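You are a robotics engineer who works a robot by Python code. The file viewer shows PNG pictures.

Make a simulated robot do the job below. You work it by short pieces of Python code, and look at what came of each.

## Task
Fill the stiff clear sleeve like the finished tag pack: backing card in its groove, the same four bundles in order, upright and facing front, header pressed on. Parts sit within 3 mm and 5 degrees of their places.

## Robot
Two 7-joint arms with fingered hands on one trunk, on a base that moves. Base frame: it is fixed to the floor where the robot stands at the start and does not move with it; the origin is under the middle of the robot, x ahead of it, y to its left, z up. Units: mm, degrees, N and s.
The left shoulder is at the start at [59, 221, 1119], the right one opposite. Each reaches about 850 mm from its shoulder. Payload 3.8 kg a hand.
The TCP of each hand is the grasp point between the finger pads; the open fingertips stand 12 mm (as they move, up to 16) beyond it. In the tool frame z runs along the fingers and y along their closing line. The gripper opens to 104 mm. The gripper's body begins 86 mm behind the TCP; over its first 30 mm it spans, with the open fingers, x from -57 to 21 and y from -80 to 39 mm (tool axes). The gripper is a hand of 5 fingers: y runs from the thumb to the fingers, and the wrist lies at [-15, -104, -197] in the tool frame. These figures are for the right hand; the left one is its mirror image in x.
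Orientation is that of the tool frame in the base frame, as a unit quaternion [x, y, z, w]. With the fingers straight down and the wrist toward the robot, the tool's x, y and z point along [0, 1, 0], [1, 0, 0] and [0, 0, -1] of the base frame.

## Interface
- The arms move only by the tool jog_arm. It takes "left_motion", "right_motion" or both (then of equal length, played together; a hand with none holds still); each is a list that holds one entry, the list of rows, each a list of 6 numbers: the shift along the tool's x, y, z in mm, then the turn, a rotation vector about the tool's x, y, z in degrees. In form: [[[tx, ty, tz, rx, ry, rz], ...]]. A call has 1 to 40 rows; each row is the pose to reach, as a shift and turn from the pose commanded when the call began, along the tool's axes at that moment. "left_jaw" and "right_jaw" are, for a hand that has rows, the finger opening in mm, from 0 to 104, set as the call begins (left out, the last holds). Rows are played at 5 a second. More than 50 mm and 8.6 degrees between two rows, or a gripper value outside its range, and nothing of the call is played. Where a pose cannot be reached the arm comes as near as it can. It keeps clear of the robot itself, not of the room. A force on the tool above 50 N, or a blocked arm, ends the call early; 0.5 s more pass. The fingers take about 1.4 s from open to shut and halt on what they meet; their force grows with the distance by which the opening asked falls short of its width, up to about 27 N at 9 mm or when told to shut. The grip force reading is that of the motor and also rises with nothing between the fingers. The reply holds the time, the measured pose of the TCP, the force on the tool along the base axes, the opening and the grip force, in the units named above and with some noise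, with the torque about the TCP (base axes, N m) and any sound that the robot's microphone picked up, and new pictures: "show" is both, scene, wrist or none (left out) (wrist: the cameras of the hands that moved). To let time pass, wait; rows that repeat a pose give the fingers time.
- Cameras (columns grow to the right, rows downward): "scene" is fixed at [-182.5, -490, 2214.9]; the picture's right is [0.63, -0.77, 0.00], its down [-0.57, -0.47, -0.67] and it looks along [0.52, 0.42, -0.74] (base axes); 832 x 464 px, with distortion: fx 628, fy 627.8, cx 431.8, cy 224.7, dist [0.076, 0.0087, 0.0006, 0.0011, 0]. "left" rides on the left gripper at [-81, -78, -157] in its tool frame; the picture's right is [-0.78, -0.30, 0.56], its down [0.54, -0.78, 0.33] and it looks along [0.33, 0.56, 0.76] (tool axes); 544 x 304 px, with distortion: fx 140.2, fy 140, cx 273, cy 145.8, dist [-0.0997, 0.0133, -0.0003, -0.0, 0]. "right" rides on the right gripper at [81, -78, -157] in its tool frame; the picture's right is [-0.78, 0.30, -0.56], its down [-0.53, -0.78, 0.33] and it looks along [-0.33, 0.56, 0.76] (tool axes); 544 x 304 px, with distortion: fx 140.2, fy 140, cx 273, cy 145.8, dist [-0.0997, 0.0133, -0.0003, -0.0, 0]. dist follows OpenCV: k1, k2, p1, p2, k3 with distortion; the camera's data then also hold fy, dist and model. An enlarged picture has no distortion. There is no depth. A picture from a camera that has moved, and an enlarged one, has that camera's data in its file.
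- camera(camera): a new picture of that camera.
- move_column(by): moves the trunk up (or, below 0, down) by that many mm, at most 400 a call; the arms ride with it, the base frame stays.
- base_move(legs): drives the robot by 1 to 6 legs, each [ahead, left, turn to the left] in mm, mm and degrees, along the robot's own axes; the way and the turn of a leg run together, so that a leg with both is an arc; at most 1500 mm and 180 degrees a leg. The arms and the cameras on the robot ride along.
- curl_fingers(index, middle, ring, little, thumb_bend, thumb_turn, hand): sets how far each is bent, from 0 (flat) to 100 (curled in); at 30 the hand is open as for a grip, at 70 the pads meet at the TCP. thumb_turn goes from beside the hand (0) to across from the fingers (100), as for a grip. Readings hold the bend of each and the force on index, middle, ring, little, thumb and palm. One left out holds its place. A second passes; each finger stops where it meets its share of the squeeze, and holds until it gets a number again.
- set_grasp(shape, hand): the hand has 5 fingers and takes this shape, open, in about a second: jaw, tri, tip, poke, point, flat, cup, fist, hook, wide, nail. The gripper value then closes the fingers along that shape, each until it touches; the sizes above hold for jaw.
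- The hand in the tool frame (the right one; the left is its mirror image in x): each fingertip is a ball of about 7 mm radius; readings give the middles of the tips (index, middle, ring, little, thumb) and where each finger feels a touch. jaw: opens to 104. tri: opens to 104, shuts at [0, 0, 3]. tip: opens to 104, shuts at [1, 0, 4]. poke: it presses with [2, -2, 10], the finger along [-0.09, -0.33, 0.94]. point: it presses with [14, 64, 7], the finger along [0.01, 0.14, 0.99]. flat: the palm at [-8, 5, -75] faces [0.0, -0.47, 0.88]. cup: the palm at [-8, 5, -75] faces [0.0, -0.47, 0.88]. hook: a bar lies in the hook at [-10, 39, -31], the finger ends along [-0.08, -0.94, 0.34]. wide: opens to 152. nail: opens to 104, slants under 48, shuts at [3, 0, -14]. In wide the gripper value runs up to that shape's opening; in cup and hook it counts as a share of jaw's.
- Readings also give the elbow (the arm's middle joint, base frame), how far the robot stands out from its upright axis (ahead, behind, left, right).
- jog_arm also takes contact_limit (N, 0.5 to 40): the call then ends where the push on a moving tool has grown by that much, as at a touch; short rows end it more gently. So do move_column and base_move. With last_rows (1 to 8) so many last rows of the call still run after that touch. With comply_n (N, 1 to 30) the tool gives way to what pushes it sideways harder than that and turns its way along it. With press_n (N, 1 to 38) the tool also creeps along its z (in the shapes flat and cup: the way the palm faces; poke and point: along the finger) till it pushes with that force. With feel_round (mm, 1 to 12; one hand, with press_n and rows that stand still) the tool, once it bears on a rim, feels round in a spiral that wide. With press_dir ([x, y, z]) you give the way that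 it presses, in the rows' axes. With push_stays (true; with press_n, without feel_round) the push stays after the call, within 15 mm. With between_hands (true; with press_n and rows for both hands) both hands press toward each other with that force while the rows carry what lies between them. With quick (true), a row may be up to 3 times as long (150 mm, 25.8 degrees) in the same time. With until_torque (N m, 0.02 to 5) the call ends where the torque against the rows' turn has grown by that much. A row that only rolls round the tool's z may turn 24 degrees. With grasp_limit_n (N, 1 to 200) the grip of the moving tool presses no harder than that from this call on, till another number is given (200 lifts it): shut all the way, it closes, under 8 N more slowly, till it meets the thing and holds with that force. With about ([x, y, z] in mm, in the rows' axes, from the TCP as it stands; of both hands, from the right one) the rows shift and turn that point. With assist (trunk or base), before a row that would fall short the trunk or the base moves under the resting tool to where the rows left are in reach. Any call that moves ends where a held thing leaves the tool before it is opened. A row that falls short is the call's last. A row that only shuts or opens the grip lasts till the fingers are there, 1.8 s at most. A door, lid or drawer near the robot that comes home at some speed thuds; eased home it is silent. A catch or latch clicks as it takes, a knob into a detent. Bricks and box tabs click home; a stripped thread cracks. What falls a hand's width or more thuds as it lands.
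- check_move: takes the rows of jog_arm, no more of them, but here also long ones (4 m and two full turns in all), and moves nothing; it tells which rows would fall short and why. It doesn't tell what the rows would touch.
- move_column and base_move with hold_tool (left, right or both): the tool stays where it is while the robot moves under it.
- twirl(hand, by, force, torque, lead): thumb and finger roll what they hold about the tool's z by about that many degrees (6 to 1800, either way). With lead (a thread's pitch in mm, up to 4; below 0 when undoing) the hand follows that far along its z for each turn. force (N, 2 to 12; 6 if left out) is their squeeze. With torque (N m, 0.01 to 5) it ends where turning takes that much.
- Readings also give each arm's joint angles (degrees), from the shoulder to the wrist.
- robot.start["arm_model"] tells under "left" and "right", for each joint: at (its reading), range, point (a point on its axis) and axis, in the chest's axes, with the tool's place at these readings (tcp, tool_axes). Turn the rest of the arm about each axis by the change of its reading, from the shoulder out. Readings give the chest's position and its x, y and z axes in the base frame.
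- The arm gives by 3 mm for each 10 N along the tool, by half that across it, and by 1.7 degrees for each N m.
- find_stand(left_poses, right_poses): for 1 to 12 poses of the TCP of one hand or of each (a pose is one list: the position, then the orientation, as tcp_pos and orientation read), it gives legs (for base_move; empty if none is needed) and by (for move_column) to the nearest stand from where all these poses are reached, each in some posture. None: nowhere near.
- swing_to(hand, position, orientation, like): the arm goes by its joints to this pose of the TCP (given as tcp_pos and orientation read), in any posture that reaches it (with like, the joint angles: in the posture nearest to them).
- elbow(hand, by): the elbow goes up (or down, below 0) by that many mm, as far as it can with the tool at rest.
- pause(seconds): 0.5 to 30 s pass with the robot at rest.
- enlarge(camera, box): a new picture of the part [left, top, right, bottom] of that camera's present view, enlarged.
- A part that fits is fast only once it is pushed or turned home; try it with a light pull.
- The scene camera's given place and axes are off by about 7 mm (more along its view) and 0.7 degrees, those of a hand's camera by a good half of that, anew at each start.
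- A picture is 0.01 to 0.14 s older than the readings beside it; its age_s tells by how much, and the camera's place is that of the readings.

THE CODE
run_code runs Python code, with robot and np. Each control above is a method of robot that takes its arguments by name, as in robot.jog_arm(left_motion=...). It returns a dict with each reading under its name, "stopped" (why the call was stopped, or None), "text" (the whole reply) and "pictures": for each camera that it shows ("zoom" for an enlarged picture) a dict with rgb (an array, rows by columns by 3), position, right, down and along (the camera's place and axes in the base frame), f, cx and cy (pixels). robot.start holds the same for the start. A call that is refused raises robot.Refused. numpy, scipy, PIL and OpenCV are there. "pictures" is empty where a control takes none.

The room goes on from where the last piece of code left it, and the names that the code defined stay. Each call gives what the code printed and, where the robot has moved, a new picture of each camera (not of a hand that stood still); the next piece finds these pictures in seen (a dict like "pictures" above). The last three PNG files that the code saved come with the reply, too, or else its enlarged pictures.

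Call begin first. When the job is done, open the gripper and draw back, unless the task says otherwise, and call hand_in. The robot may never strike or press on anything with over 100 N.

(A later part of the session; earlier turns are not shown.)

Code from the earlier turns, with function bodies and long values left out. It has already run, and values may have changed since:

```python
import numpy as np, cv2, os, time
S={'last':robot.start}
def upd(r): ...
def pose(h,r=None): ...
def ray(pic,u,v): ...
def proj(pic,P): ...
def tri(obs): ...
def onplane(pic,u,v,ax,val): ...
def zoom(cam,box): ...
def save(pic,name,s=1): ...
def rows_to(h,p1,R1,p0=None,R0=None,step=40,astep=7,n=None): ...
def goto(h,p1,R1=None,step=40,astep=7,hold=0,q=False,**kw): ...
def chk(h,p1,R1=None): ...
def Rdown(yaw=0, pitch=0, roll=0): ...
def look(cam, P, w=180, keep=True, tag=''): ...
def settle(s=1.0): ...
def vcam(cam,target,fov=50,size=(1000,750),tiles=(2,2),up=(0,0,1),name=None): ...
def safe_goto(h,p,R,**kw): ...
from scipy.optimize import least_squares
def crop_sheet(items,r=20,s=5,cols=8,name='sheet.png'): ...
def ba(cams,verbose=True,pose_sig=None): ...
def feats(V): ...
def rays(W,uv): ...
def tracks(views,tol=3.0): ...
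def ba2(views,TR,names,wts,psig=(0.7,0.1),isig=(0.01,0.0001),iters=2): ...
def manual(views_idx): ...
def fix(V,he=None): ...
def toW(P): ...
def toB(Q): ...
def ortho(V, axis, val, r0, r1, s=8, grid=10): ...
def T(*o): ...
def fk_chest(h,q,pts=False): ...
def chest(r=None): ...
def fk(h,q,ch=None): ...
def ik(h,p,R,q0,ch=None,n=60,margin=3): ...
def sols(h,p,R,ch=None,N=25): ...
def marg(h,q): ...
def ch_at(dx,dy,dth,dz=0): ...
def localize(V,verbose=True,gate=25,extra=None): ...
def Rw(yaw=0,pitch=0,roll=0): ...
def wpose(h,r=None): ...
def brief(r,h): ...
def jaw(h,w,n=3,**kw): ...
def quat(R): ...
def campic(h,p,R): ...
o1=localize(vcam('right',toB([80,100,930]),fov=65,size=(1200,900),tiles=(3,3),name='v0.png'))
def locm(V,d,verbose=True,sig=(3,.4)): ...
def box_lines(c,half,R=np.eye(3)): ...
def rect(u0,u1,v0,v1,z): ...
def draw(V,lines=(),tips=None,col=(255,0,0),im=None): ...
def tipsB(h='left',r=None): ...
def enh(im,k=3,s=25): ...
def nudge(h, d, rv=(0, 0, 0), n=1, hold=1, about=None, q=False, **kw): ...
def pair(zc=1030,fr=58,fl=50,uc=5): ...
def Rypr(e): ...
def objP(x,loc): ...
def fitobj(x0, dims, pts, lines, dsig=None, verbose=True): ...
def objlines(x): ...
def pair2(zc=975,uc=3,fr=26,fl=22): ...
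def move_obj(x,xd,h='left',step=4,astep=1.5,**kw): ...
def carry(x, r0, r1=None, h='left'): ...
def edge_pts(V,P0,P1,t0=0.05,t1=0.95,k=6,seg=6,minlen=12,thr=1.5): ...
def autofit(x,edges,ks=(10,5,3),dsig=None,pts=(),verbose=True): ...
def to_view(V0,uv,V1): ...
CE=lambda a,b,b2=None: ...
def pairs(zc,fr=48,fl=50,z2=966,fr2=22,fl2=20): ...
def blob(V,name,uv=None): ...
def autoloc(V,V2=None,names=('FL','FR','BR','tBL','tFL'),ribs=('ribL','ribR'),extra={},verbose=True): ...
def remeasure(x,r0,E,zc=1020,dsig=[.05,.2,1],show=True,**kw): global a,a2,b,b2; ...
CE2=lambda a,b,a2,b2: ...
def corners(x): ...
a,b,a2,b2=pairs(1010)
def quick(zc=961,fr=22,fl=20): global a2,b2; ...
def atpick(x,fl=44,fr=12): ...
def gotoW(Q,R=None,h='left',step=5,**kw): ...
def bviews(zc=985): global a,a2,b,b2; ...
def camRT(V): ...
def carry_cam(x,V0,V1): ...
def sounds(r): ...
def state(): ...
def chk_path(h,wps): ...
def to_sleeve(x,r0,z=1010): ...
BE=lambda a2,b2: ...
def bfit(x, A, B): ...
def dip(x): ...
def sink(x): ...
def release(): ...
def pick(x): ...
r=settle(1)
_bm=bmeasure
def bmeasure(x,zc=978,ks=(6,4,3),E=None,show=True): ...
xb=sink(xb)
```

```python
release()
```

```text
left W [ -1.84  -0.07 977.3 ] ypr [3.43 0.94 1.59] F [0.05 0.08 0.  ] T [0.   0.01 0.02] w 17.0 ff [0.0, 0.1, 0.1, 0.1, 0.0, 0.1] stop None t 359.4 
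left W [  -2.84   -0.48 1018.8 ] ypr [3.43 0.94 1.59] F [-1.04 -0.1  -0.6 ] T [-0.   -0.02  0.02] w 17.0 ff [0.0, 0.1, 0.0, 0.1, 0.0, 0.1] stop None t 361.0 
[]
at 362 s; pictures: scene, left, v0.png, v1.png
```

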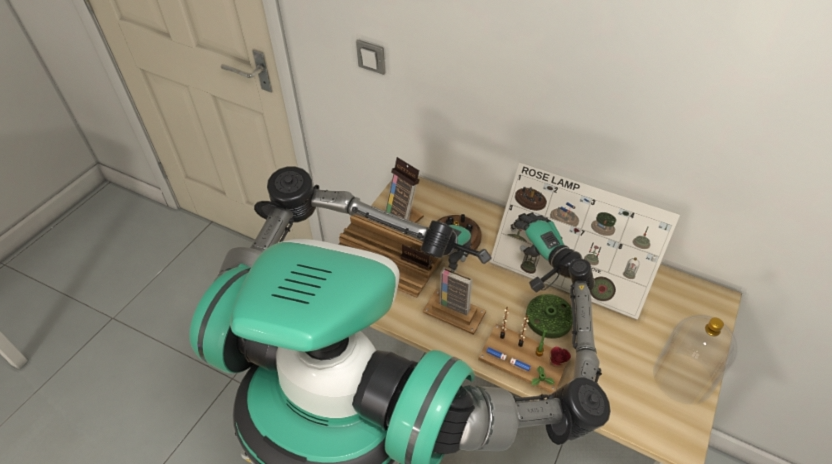

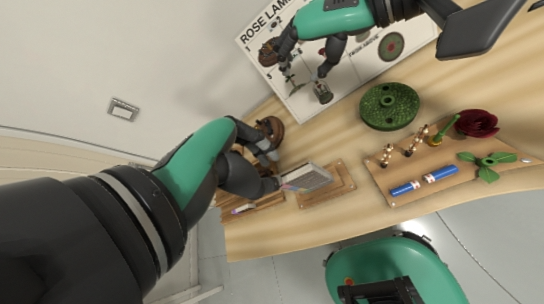

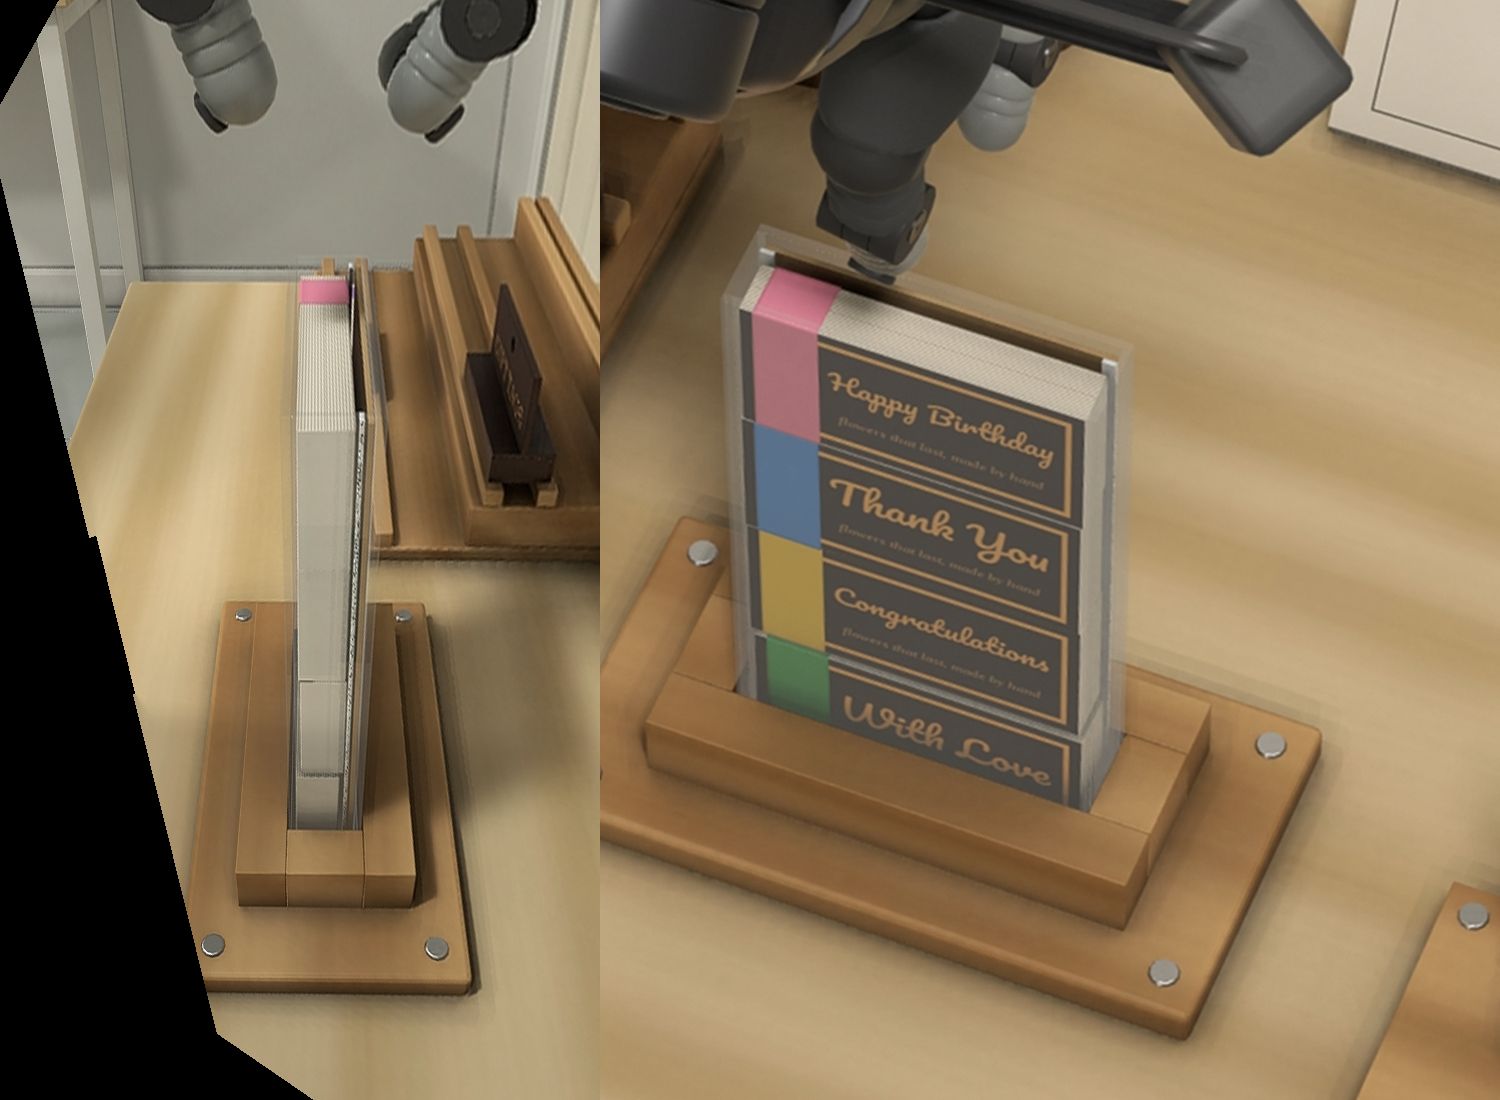

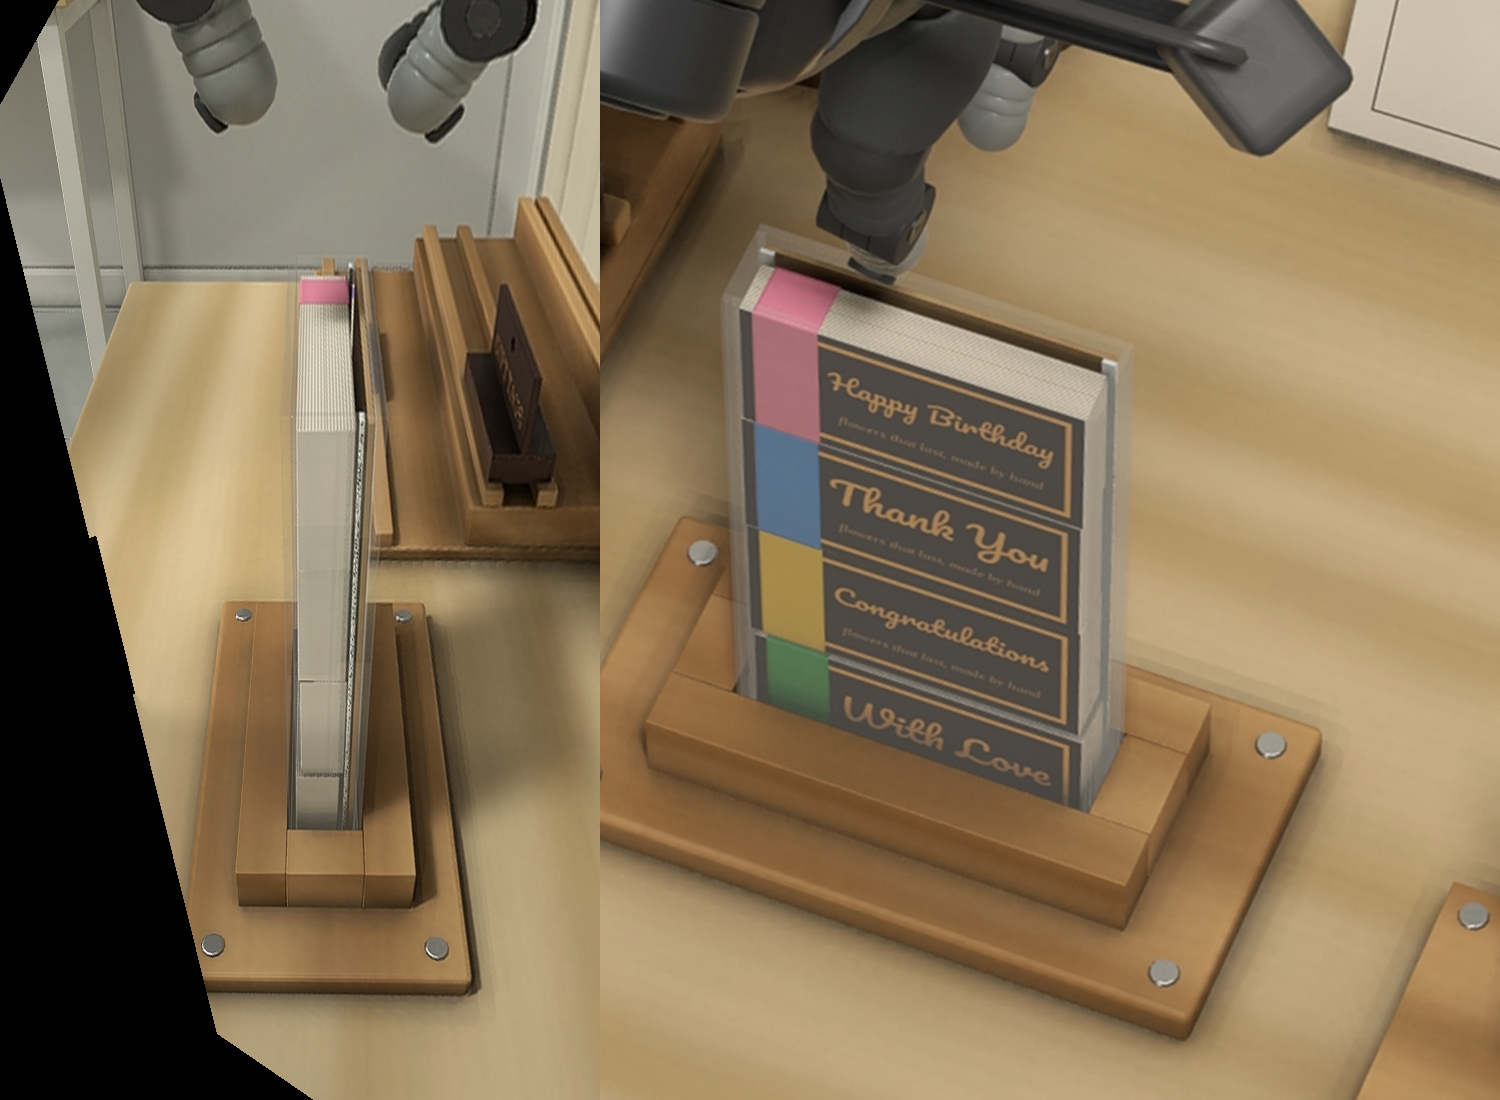

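```python
h1=vcam('right',toB([80,157,858]),fov=14,size=(900,1100),tiles=(1,1)); h1['Pv']=o1['Pv']
h2=vcam('scene',toB([80,157,858]),fov=4.5,size=(900,1100),tiles=(1,1))
save(np.hstack([h1['rgb'],h2['rgb']]),'v0.png')
h3=vcam('scene',toB([260,290,965]),fov=4.5,size=(900,900),tiles=(1,1))
h4=vcam('right',toB([260,290,965]),fov=14,size=(900,900),tiles=(1,1)); h4['Pv']=o1['Pv']
save(np.hstack([h3['rgb'],h4['rgb']]),'v1.png')
```

```text
at 362 s; pictures: v0.png, v1.png
```

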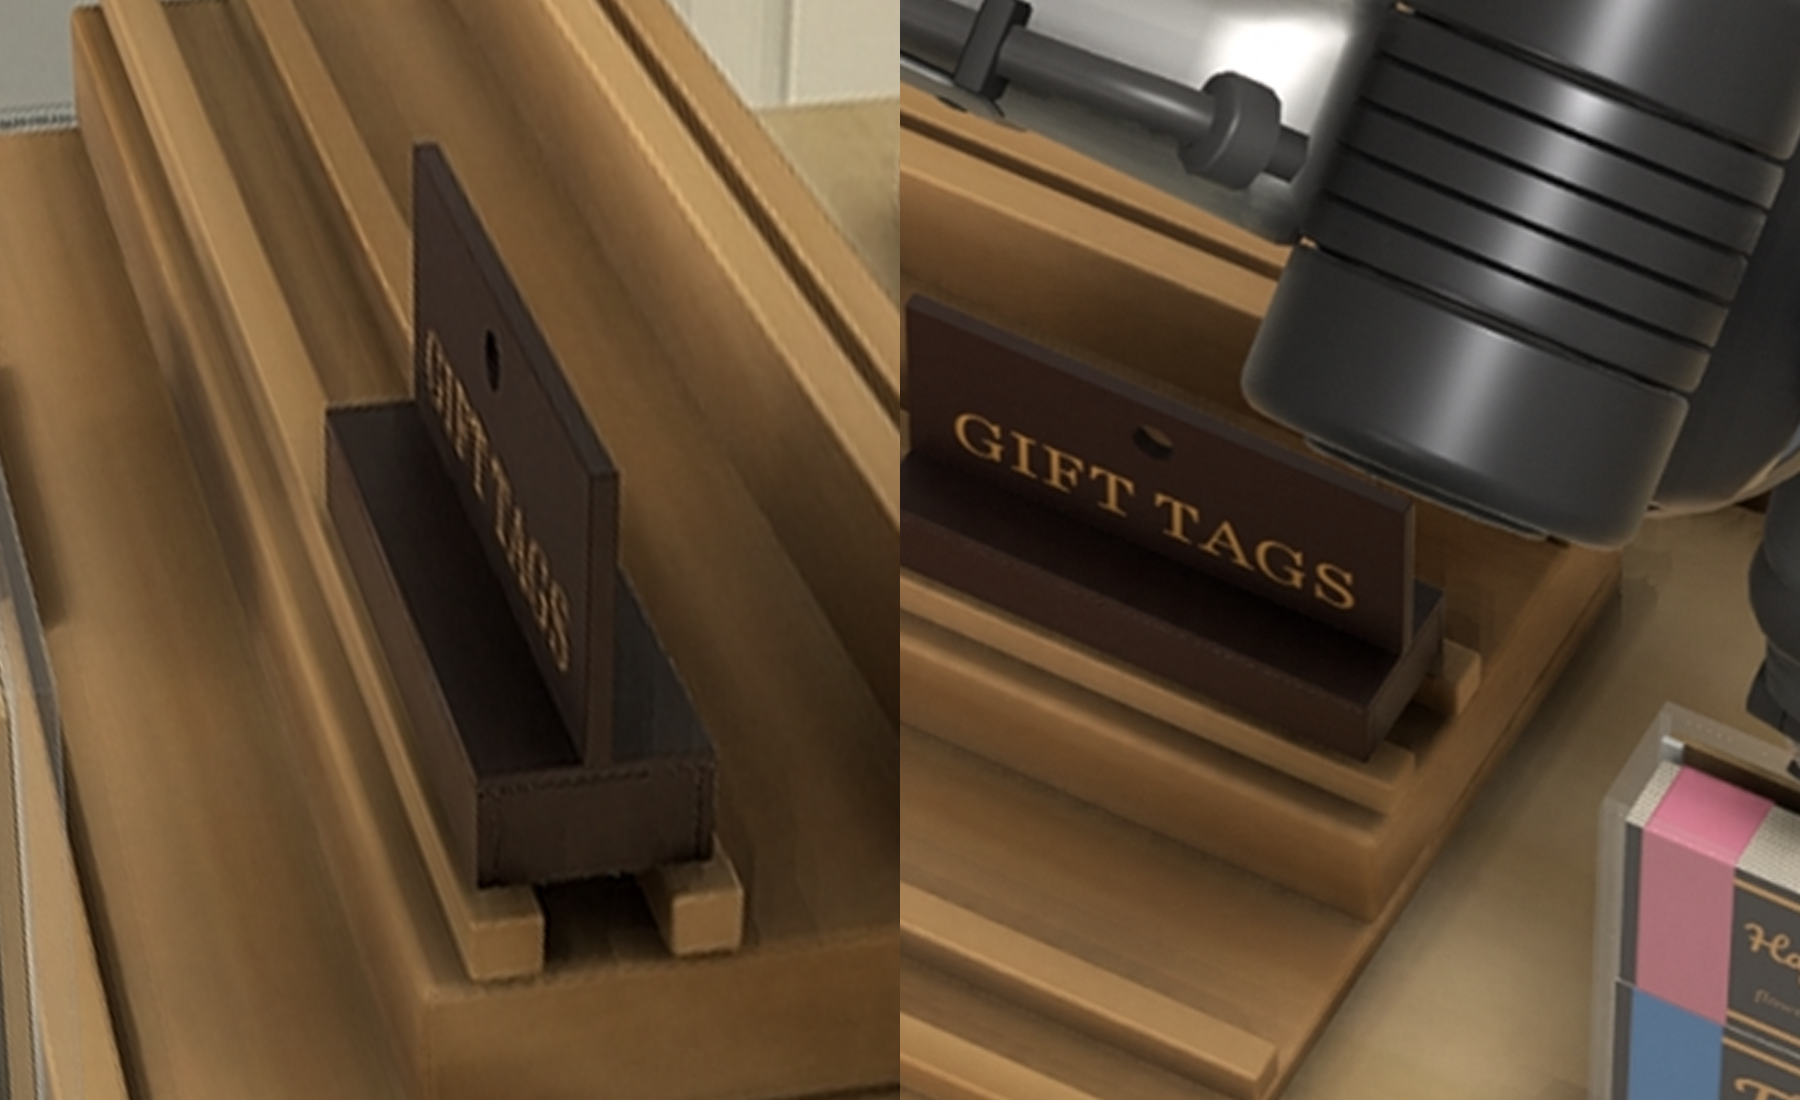

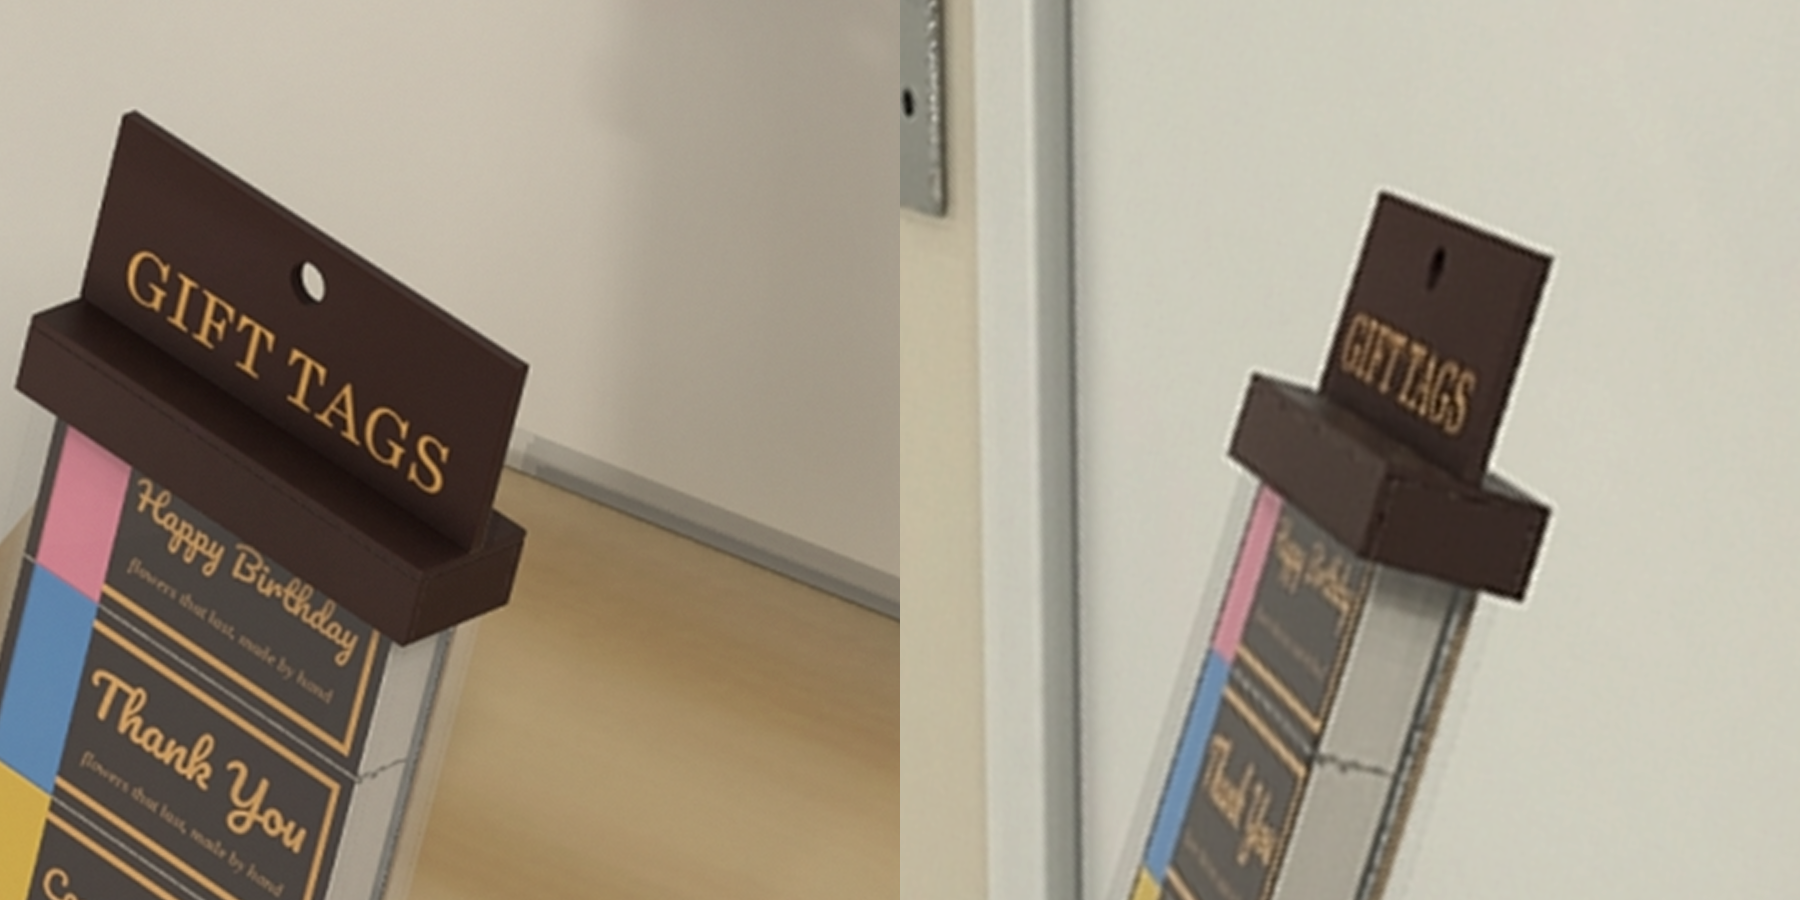

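```python
r=safe_goto('left',toB([60,150,1020]),Rw(),step=25)
r=safe_goto('left',toB([80,157,925]),Rw(),step=20); r=jaw('left',26,n=4); r=settle(0.5); brief(r,'left')
h1=vcam('right',toB([80,157,862]),fov=14,size=(900,1100),tiles=(1,1)); h1['Pv']=o1['Pv']
h5=vcam('left',toB([80,157,858]),fov=26,size=(1000,1100),tiles=(2,2),up=(1,.2,0))
h2=vcam('scene',toB([80,157,858]),fov=4.5,size=(900,900),tiles=(1,1))
def gam(im,g=0.6): return (255*(im/255.)**g).astype(np.uint8)
save(gam(np.hstack([h1['rgb'],h5['rgb']])),'v0.png'); save(gam(h2['rgb']),'v1.png')
```

```text
left W [  62.55  152.03 1020.4 ] ypr [ 0.1 -0.   0. ] F [ 0.04 -0.31 -0.3 ] T [0.03 0.01 0.  ] w 17.0 ff [0.0, 0.0, 0.1, 0.0, 0.0, 0.0] stop None t 363.9 
left W [ 78.23 154.9  925.  ] ypr [-0.23 -0.02 -0.16] F [ 0.29 -0.57 -0.6 ] T [-0.   -0.01  0.02] w 17.0 ff [0.1, 0.0, 0.0, 0.1, 0.0, 0.0] stop None t 365.4 
left W [ 78.07 155.14 925.2 ] ypr [-0.23  0.15 -0.18] F [ 0.07 -0.14  0.15] T [-0.01 -0.01  0.  ] w 22.8 ff [0.0, 0.0, 0.0, 0.0, 0.0, 0.1] stop None t 367.2
at 367 s; pictures: scene, left, v0.png, v1.png
```

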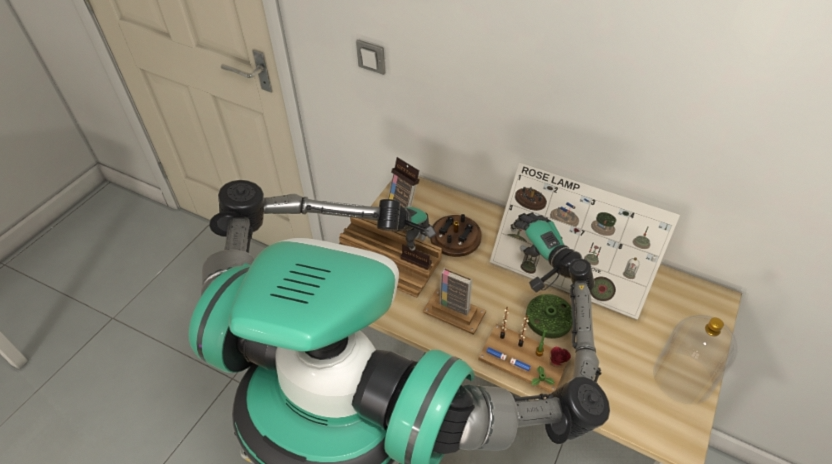

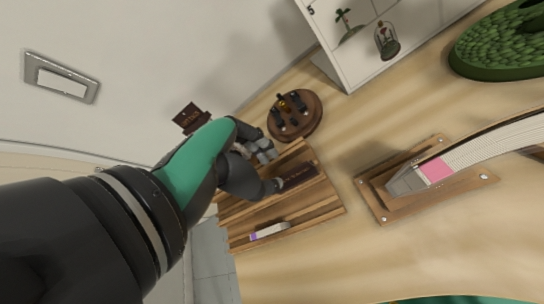

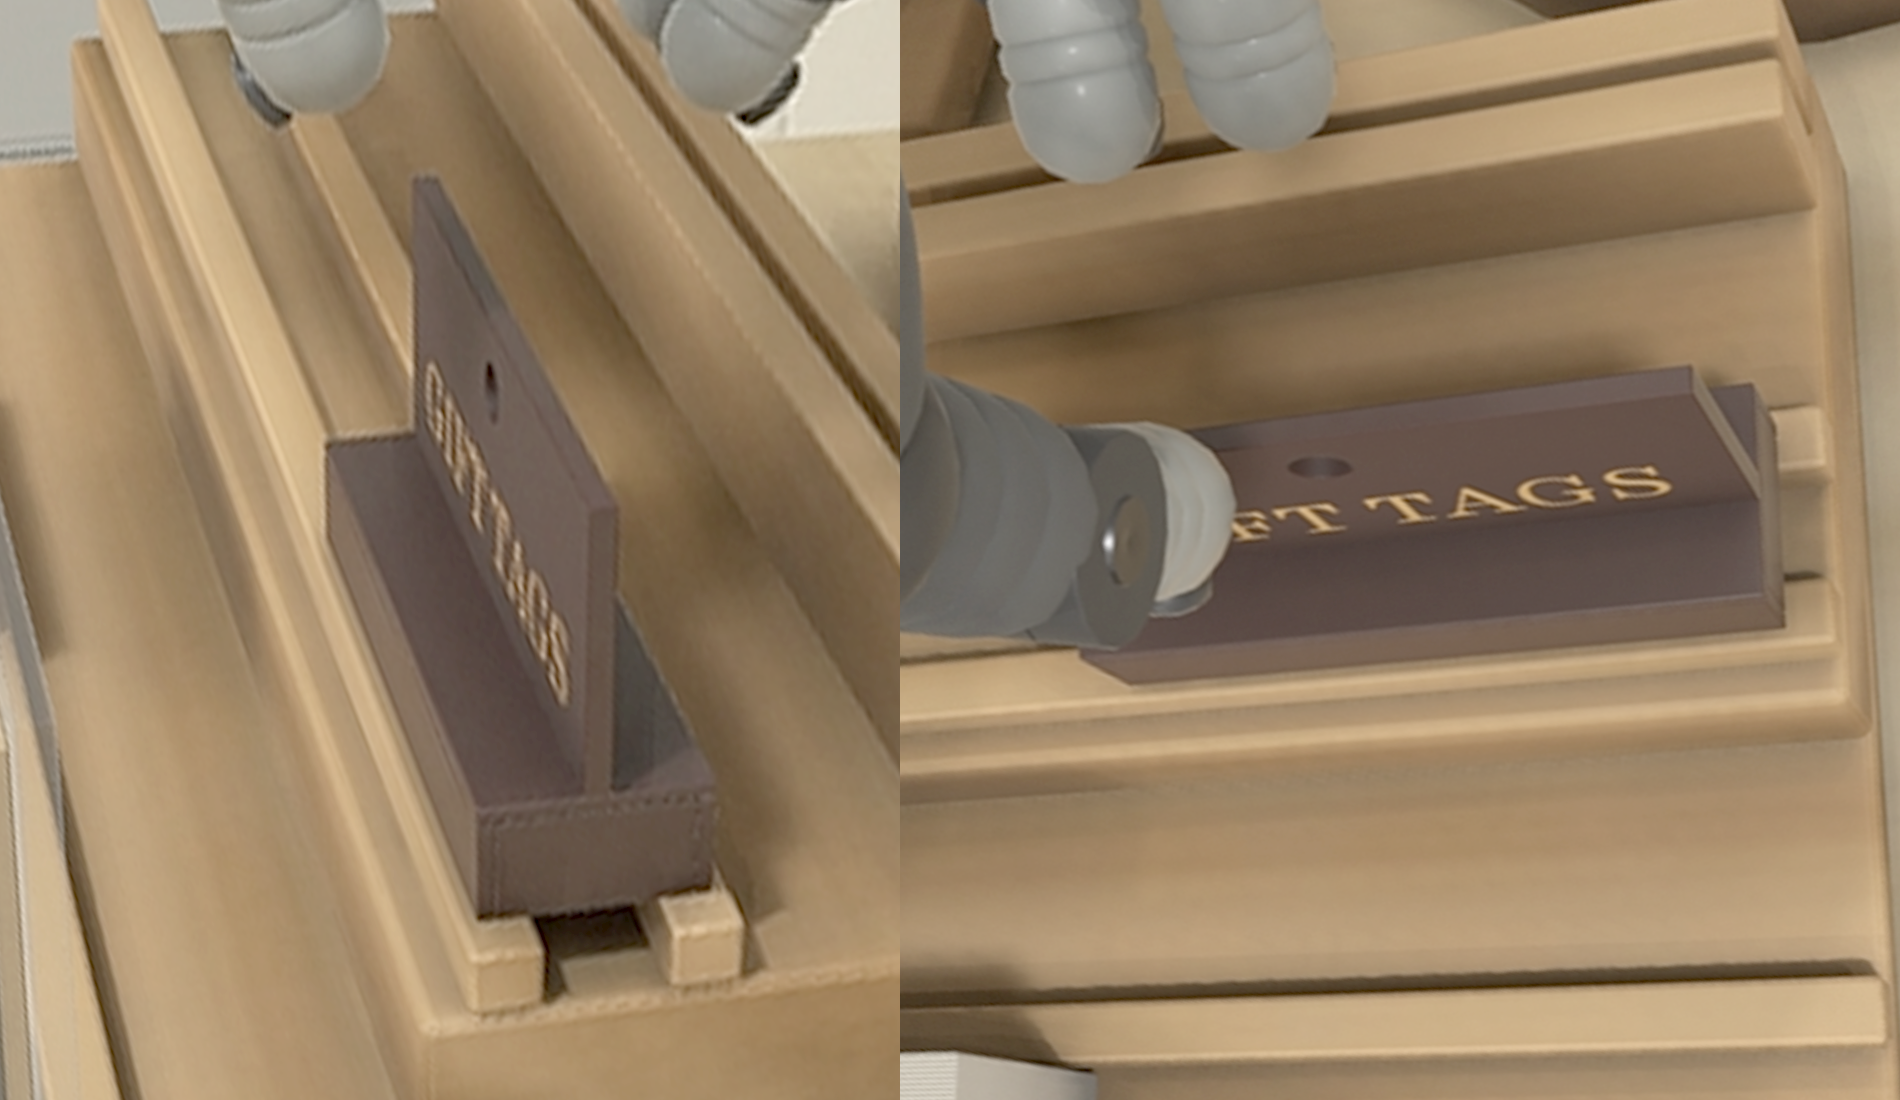

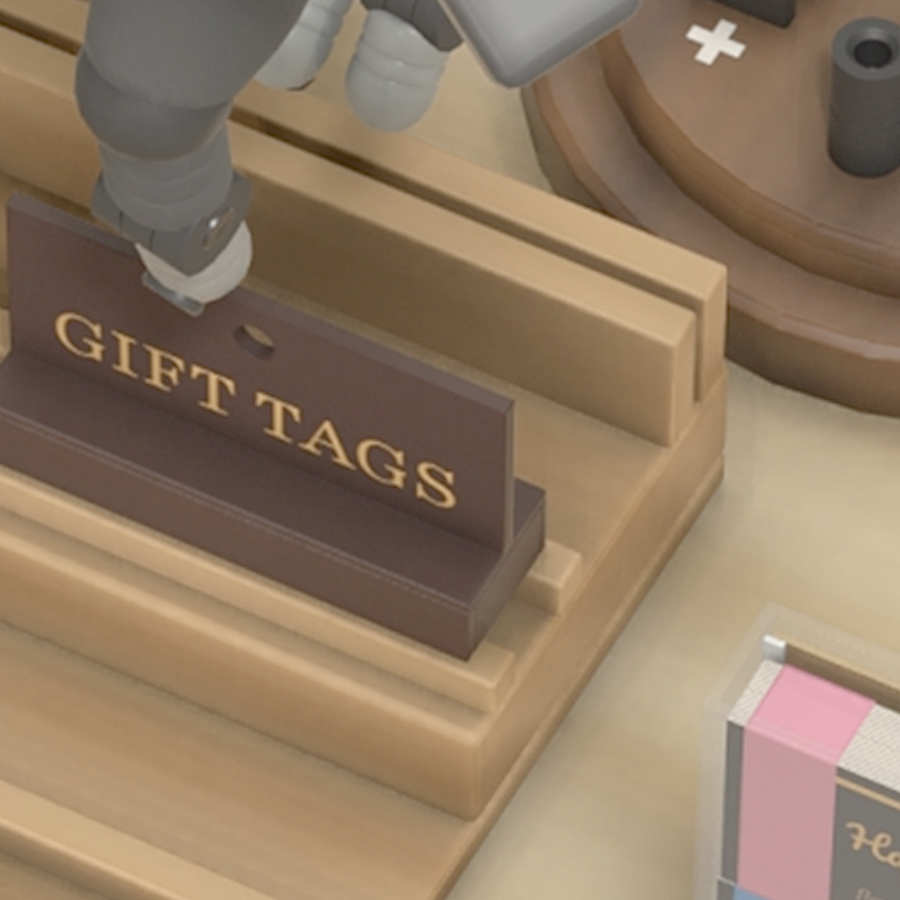

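```python
def hloc(n,d):
    D,Wd,Hc,Hf,tf=d
    if n=='hole': return np.array([-tf/2,0,Hf-9.5])
    s=-1 if n[1]=='F' else 1; t=-1 if n[2]=='R' else 1
    if n[0]=='c': return np.array([s*D/2,t*Wd/2,Hc if n[3]=='t' else 0])
    return np.array([s*tf/2,t*Wd/2,Hf if n[3]=='t' else Hc])
def hlines(x,d,cav=False):
    R=Rypr(x[3:6]); D,Wd,Hc,Hf,tf=d
    return box_lines(x[:3]+R@[0,0,Hc/2],np.array([D,Wd,Hc])/2,R)+box_lines(x[:3]+R@[0,0,(Hc+Hf)/2],np.array([tf,Wd,Hf-Hc])/2,R)
def hfit(x0,d0,obs,dsig,offs=None,xsig=(20,20,20,10,10,10),lines=(),verbose=True):
    n=len(obs); offs=offs or [1e-3]*n
    def res(p):
        x=p[:6]; d=p[6:11]; o=[]
        for i,(V,pts) in enumerate(obs):
            W=fix(V); off=p[11+2*i:13+2*i]
            for k,uv in pts.items(): o+=list(proj(W,objP(x,hloc(k,d)))[0]+off-uv)
        for V,k0,k1,uvs in lines:
            q=proj(fix(V),objP(x,np.array([hloc(k0,d),hloc(k1,d)]))); dd=q[1]-q[0]; nn=np.array([-dd[1],dd[0]])/np.linalg.norm(dd)
            o+=list((np.array(uvs,float)-q[0])@nn)
        return np.r_[o,(d-d0)/np.array(dsig),(x-x0[:6])/np.array(xsig),p[11:]/np.repeat(offs,2)]
    s=least_squares(res,np.r_[x0[:6],d0,np.zeros(2*n)]); sd=np.sqrt(np.diag(np.linalg.inv(s.jac.T@s.jac)))
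    if verbose: print('x',s.x[:6],'dims',s.x[6:11],'offs',s.x[11:],'\n sd',sd[:11],'\n res',s.fun[:-11-2*n].round(1))
    return s.x[:6],s.x[6:11]
ob=[(h1,dict(cFRb=(478,919),cBRb=(712,888),cFRt=(477,808),cBRt=(716,783),cFLt=(326,442),cFLb=(328,537),fFRt=(591,508),fBRt=(618,504),fFLt=(413,178),fBLt=(437,175),fFRb=(584,794),fBRb=(611,791),fFLb=(415,433))),
 (h5,dict(cFRb=(884,627),cFRt=(862,593),cBRt=(851,383),cFLt=(180,657),cFLb=(232,684),fFRt=(793,394),fBRt=(791,366),fFRb=(858,501))),
 (h2,dict(cFRb=(467,659),cFRt=(471,610),cBRt=(545,491),cBRb=(542,541),fFRt=(507,410),fBRt=(515,399),fFLt=(9,205),fBLt=(18,193),fFRb=(502,554)))]
xh,HD=hfit(np.array([80,157,836,0,0,0.]),np.array([25,85,14,50,3.]),ob,dsig=[3,3,3,3,1],offs=[3,3,10])
save(gam(np.hstack([draw(h1,hlines(xh,HD),tipsB()),draw(h5,hlines(xh,HD),tipsB())])),'v0.png')
print(toW(tipsB()), S['last']['left_fingertips'])
```

```text
x [ 79.83 158.76 835.5   -0.17   0.06  -0.22] dims [25.3  85.04 13.44 47.31  2.86] offs [   2.94   -5.62   10.02   -6.02 -176.77  -40.52] 
 sd [0.26 0.3  0.31 0.05 0.08 0.07 0.08 0.12 0.08 0.09 0.06] 
 res [ 1.1 -1.6 -0.1 -0.6  2.3  1.3 -0.  -2.8 -1.  -0.8 -1.   0.2 -0.8 -0.2  0.1  0.8 -0.7  0.1 -1.2  1.   1.   2.3  0.7  2.  -0.7 -1.   2.4 -0.2  1.1  2.6  2.9
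 -0.   0.1  1.1 -1.7 -0.5 -4.  -1.  -2.9 -0.   0.9 -1.4 -0.8  0.5 -3.9 -5.1  1.  -0.4  2.6  4.4 -1.9  3.3 -0.8  1.3  2.5 -1.5  2.8 -2.1  0.3  0. ]
[[ 97.44 146.05 921.38]
 [ 98.01 164.15 921.42]
 [ 56.48 155.71 921.64]] [[-9.0, 19.4, 3.9], [9.1, 19.9, 3.8], [25.0, -7.0, -55.3], [36.3, -8.9, -62.0], [0.5, -21.6, 3.5]]
at 367 s; pictures: v0.png
```

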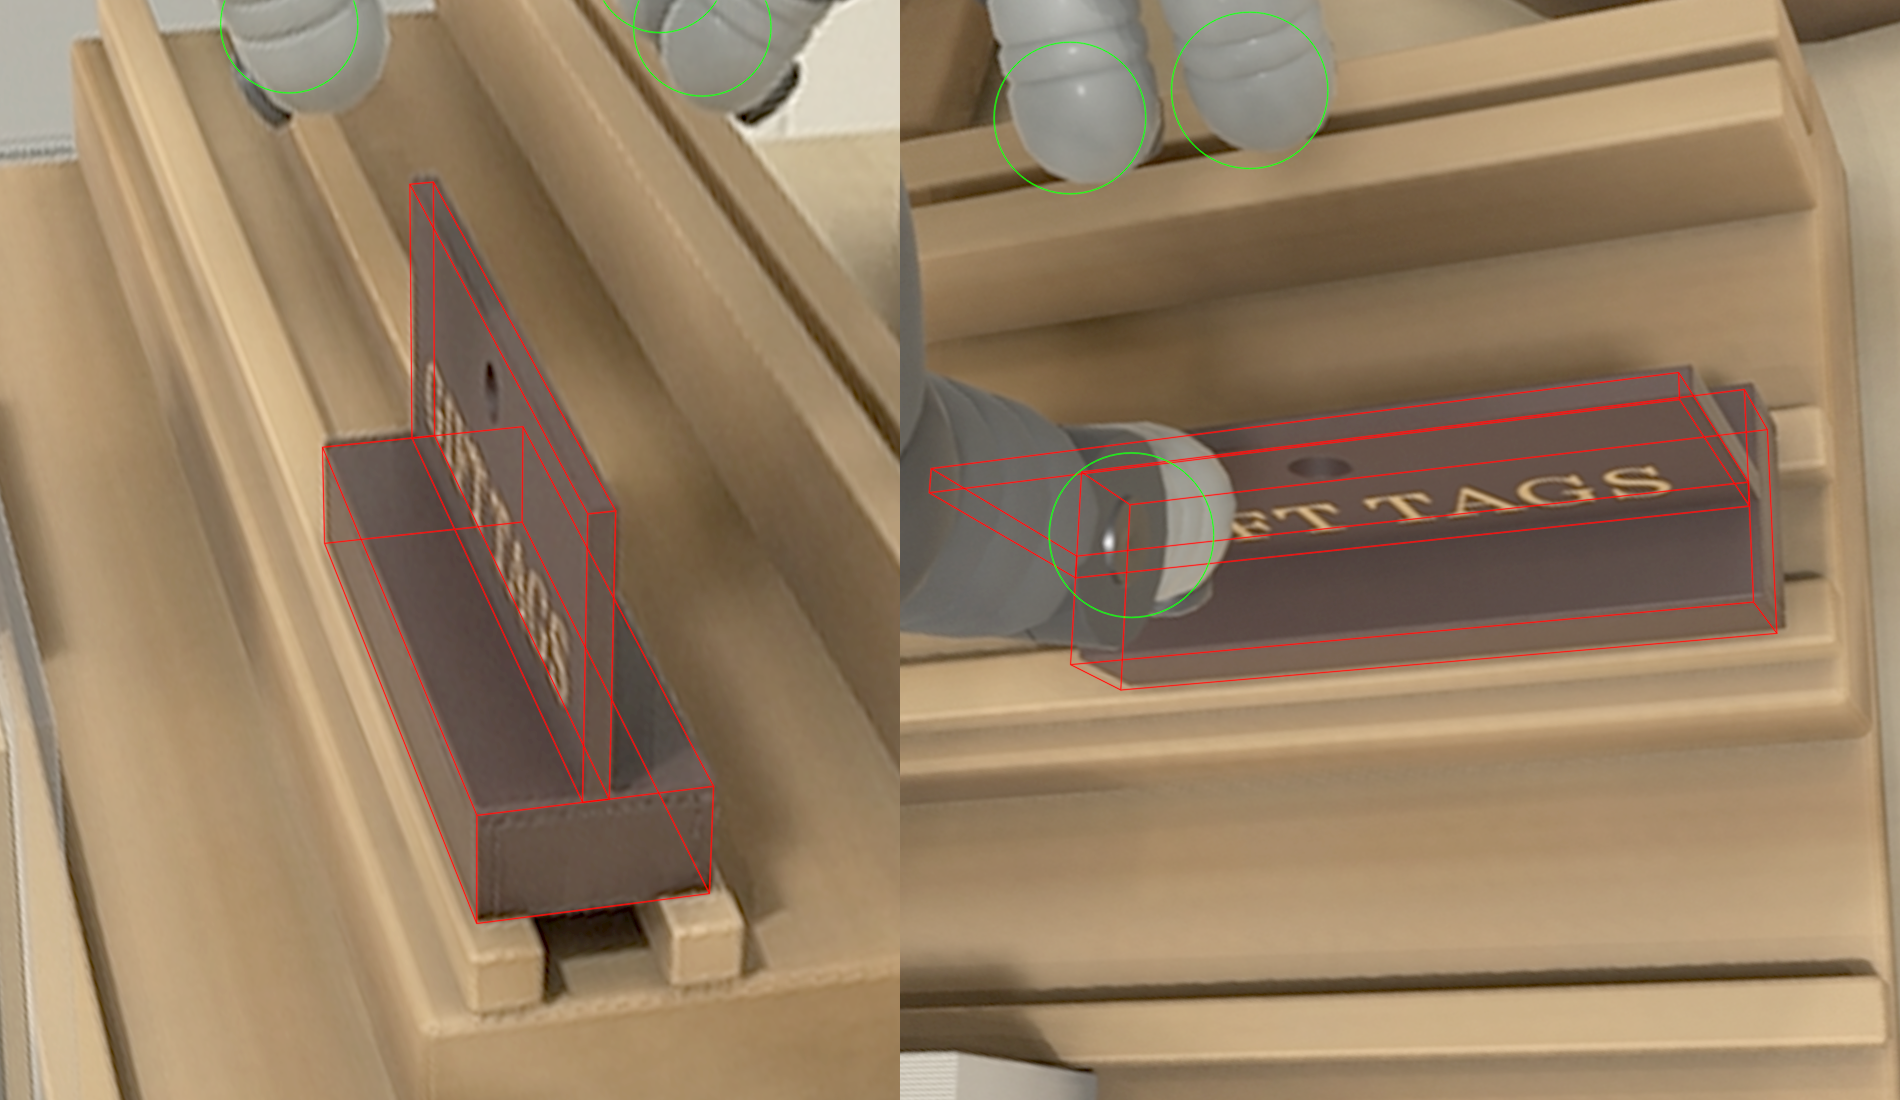

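```python
xh,HD=hfit(np.array([80,157,836,0,0,0.]),np.array([25,85,14,50,3.]),ob,dsig=[3,3,3,3,1],offs=[3,3,1000])
print('rail front top',T((h1,472,963),(h5,934,640)), 'rail back top', T((h1,742,927),(h5,918,406)))
print('tier corner',T((h1,428,1035),(h5,962,732)))
for z in (826,828,830,832): print(z,toW(onplane(fix(h5),912,207,2,z)))
Pq=toW(onplane(fix(h5),912,207,2,830))
for z in (845,850,855,860): print(z,toW(onplane(fix(h5),882,112,2,z)))
```

```text
x [ 79.94 157.89 835.61  -0.22   0.06  -0.31] dims [25.26 84.95 13.42 47.24  2.86] offs [   0.25   -8.44    3.3    -4.14 -181.98  -41.74] 
 sd [0.26 0.31 0.31 0.05 0.08 0.07 0.08 0.12 0.08 0.09 0.06] 
 res [ 1.1 -1.5 -0.  -0.4  2.3  1.3  0.1 -2.8 -1.  -0.7 -1.   0.4 -0.8 -0.4  0.1  0.6 -0.7  0.1 -1.2  1.   1.   2.3  0.8  2.  -0.6 -0.9  2.4 -0.1  1.2  2.6  3.
  0.  -0.2  1.  -2.2 -0.5 -3.4 -1.2 -2.3 -0.1  1.1 -1.3 -0.9  0.2 -4.1 -5.3  0.7 -0.5  2.4  4.3 -2.4  3.2 -1.3  1.2  2.6 -1.2  3.  -1.8 -0.  -0.2]
rail front top (array([ 65.36, 109.73, 835.49]), array([0.28, 0.28])) rail back top (array([ 94.39, 110.04, 835.28]), array([0.24, 0.24]))
tier corner (array([ 58.28, 108.22, 827.85]), array([1.83, 1.83]))
826 [125.46 110.72 826.  ]
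828 [124.45 110.43 828.  ]
830 [123.45 110.14 830.  ]
832 [122.44 109.84 832.  ]
845 [129.04 110.85 845.  ]
850 [126.25 110.06 850.  ]
855 [123.45 109.27 855.  ]
860 [120.66 108.48 860.  ]
at 367 s; pictures: none, as the robot has not moved
```

```python
r=jaw('left',33,n=3)
r=gotoW([80,158,867],Rw(),contact_limit=2); r=settle(0.5); brief(r,'left'); print(r['left_fingertips'])
def hpick_view():
    a5=vcam('right',toB([82,157,858]),fov=16,size=(900,1000),tiles=(1,1)); a5['Pv']=o1['Pv']
    b5=vcam('left',toB([82,157,850]),fov=42,size=(1000,1000),tiles=(2,2),up=(1,.2,0))
    save(gam(np.hstack([draw(a5,hlines(xh,HD),tipsB()),draw(b5,hlines(xh,HD),tipsB())])),'v0.png'); print(toW(tipsB())); return a5,b5
a5,b5=hpick_view()
```

```text
left W [ 79.87 157.53 866.7 ] ypr [ 0.26 -0.09 -0.07] F [-0.35 -0.24  0.3 ] T [0.02 0.01 0.03] w 29.0 ff [0.0, 0.0, 0.0, 0.0, 0.0, 0.1] stop None t 371.6 
left W [ 79.97 157.51 866.7 ] ypr [ 0.26 -0.09 -0.07] F [ 0.08 -0.39 -0.43] T [ 0.02 -0.02 -0.02] w 29.0 ff [0.0, 0.1, 0.0, 0.1, 0.0, 0.1] stop None t 372.1 
[[-9.2, 23.1, 4.5], [7.3, 23.6, 3.7], [25.0, -7.0, -55.3], [36.3, -8.9, -62.0], [0.4, -24.3, 3.4]]
[[103.11 148.41 862.18]
 [103.53 164.91 862.95]
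 [ 55.67 157.8  863.34]]
at 372 s; pictures: scene, left, v0.png
```

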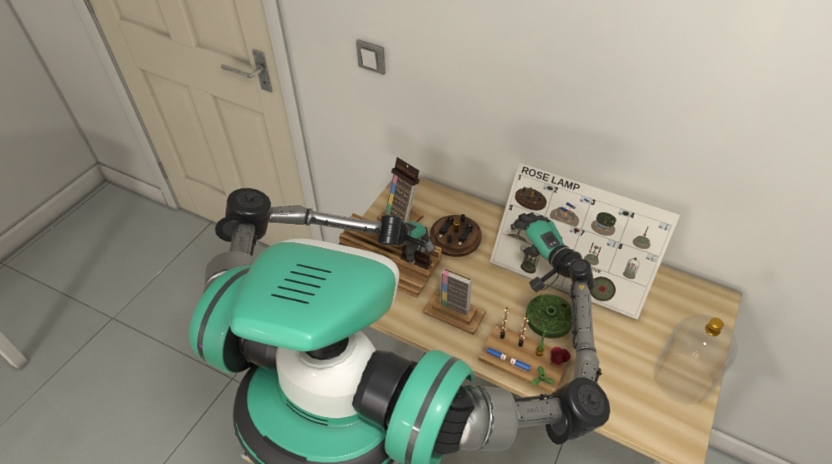

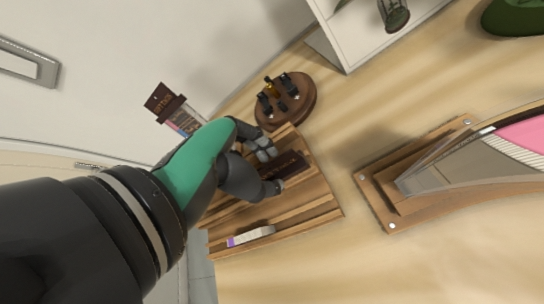

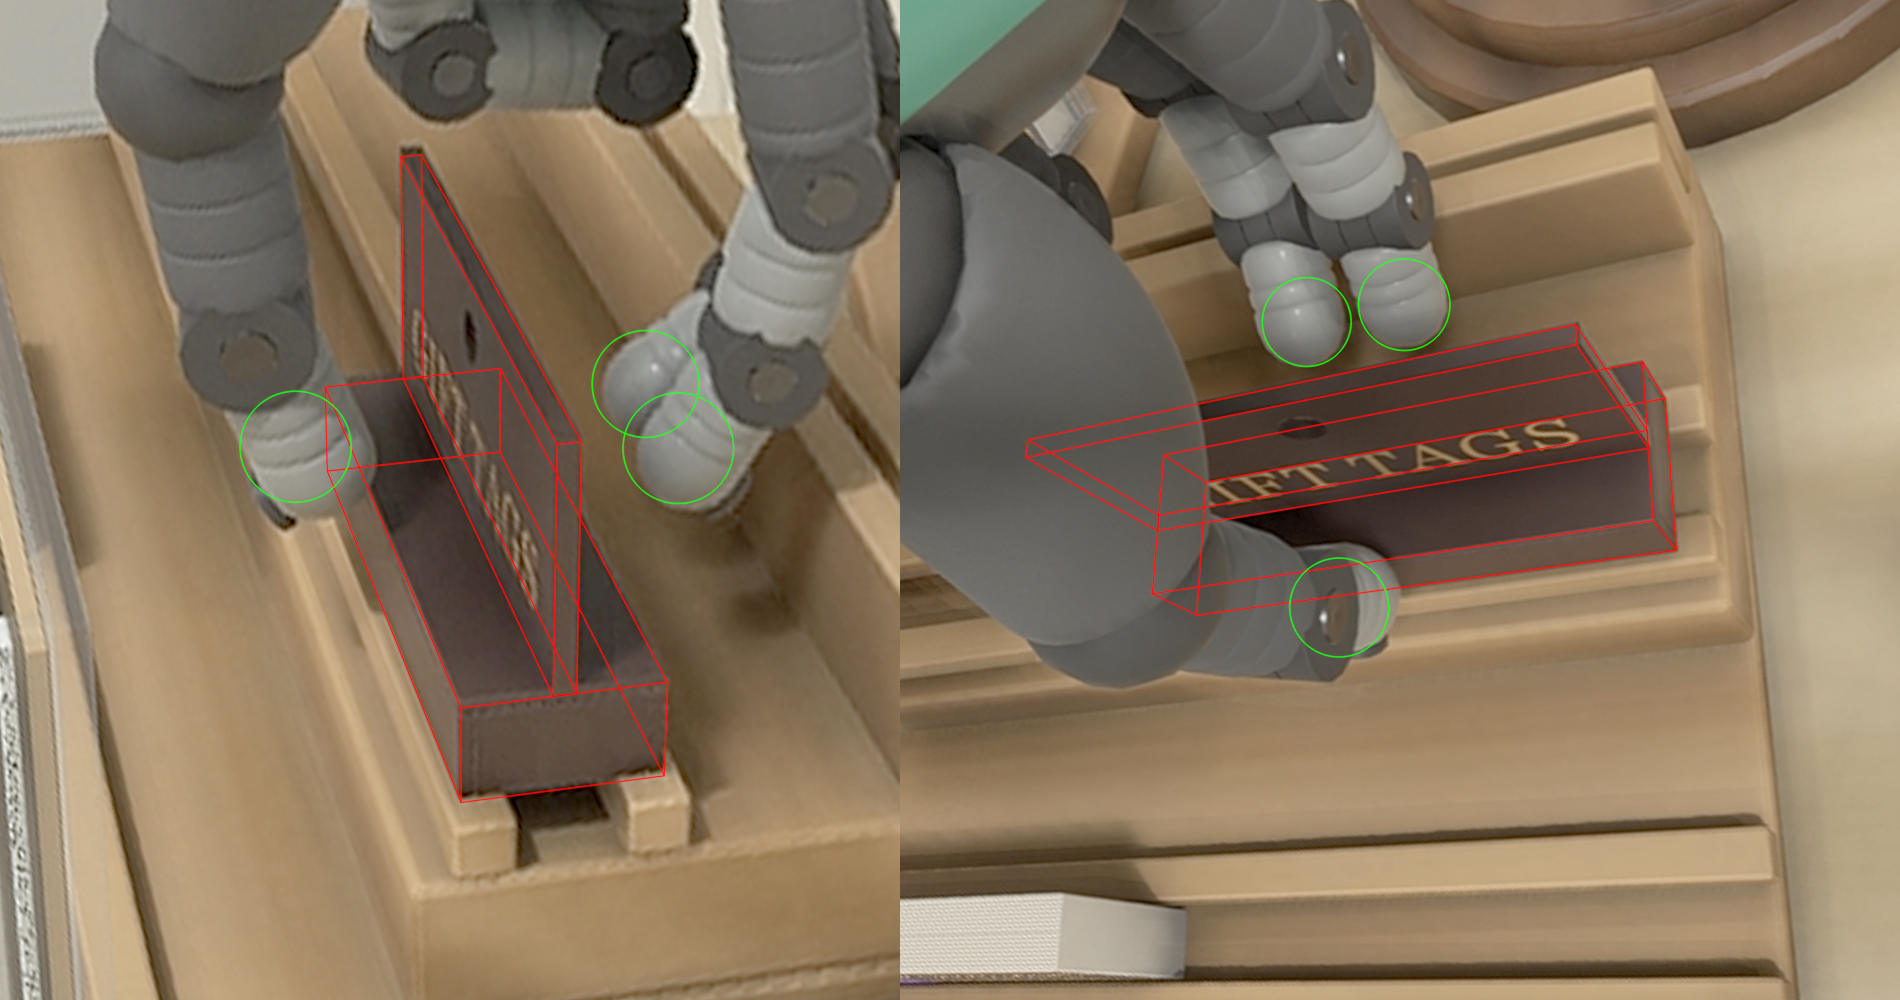

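```python
r=nudge('left',[-1,0.3,-2],n=2,contact_limit=2)
r=jaw('left',12,n=5); brief(r,'left'); print(r['left_fingertips'])
a5,b5=hpick_view()
```

```text
left W [ 78.5  158.83 865.1 ] ypr [ 0.26 -0.09 -0.07] F [-0.24  0.35 -0.6 ] T [ 0.    0.01 -0.01] w 29.0 ff [0.0, 0.0, 0.0, 0.0, 0.0, 0.0] stop None t 373.0 
left W [ 78.5  158.83 865.2 ] ypr [ 0.26 -0.09 -0.07] F [-0.02  0.01  0.17] T [ 0.01 -0.03  0.01] w 13.0 ff [0.2, 0.1, 0.1, 0.0, 0.0, 0.1] stop None t 374.8 
[[-9.6, 12.5, 3.2], [8.7, 13.2, 3.9], [25.0, -7.0, -55.3], [36.3, -7.9, -61.6], [-0.3, -13.8, 3.5]]
[[ 91.04 149.28 861.99]
 [ 91.66 167.58 861.27]
 [ 64.7  158.46 861.72]]
at 375 s; pictures: scene, left, v0.png
```

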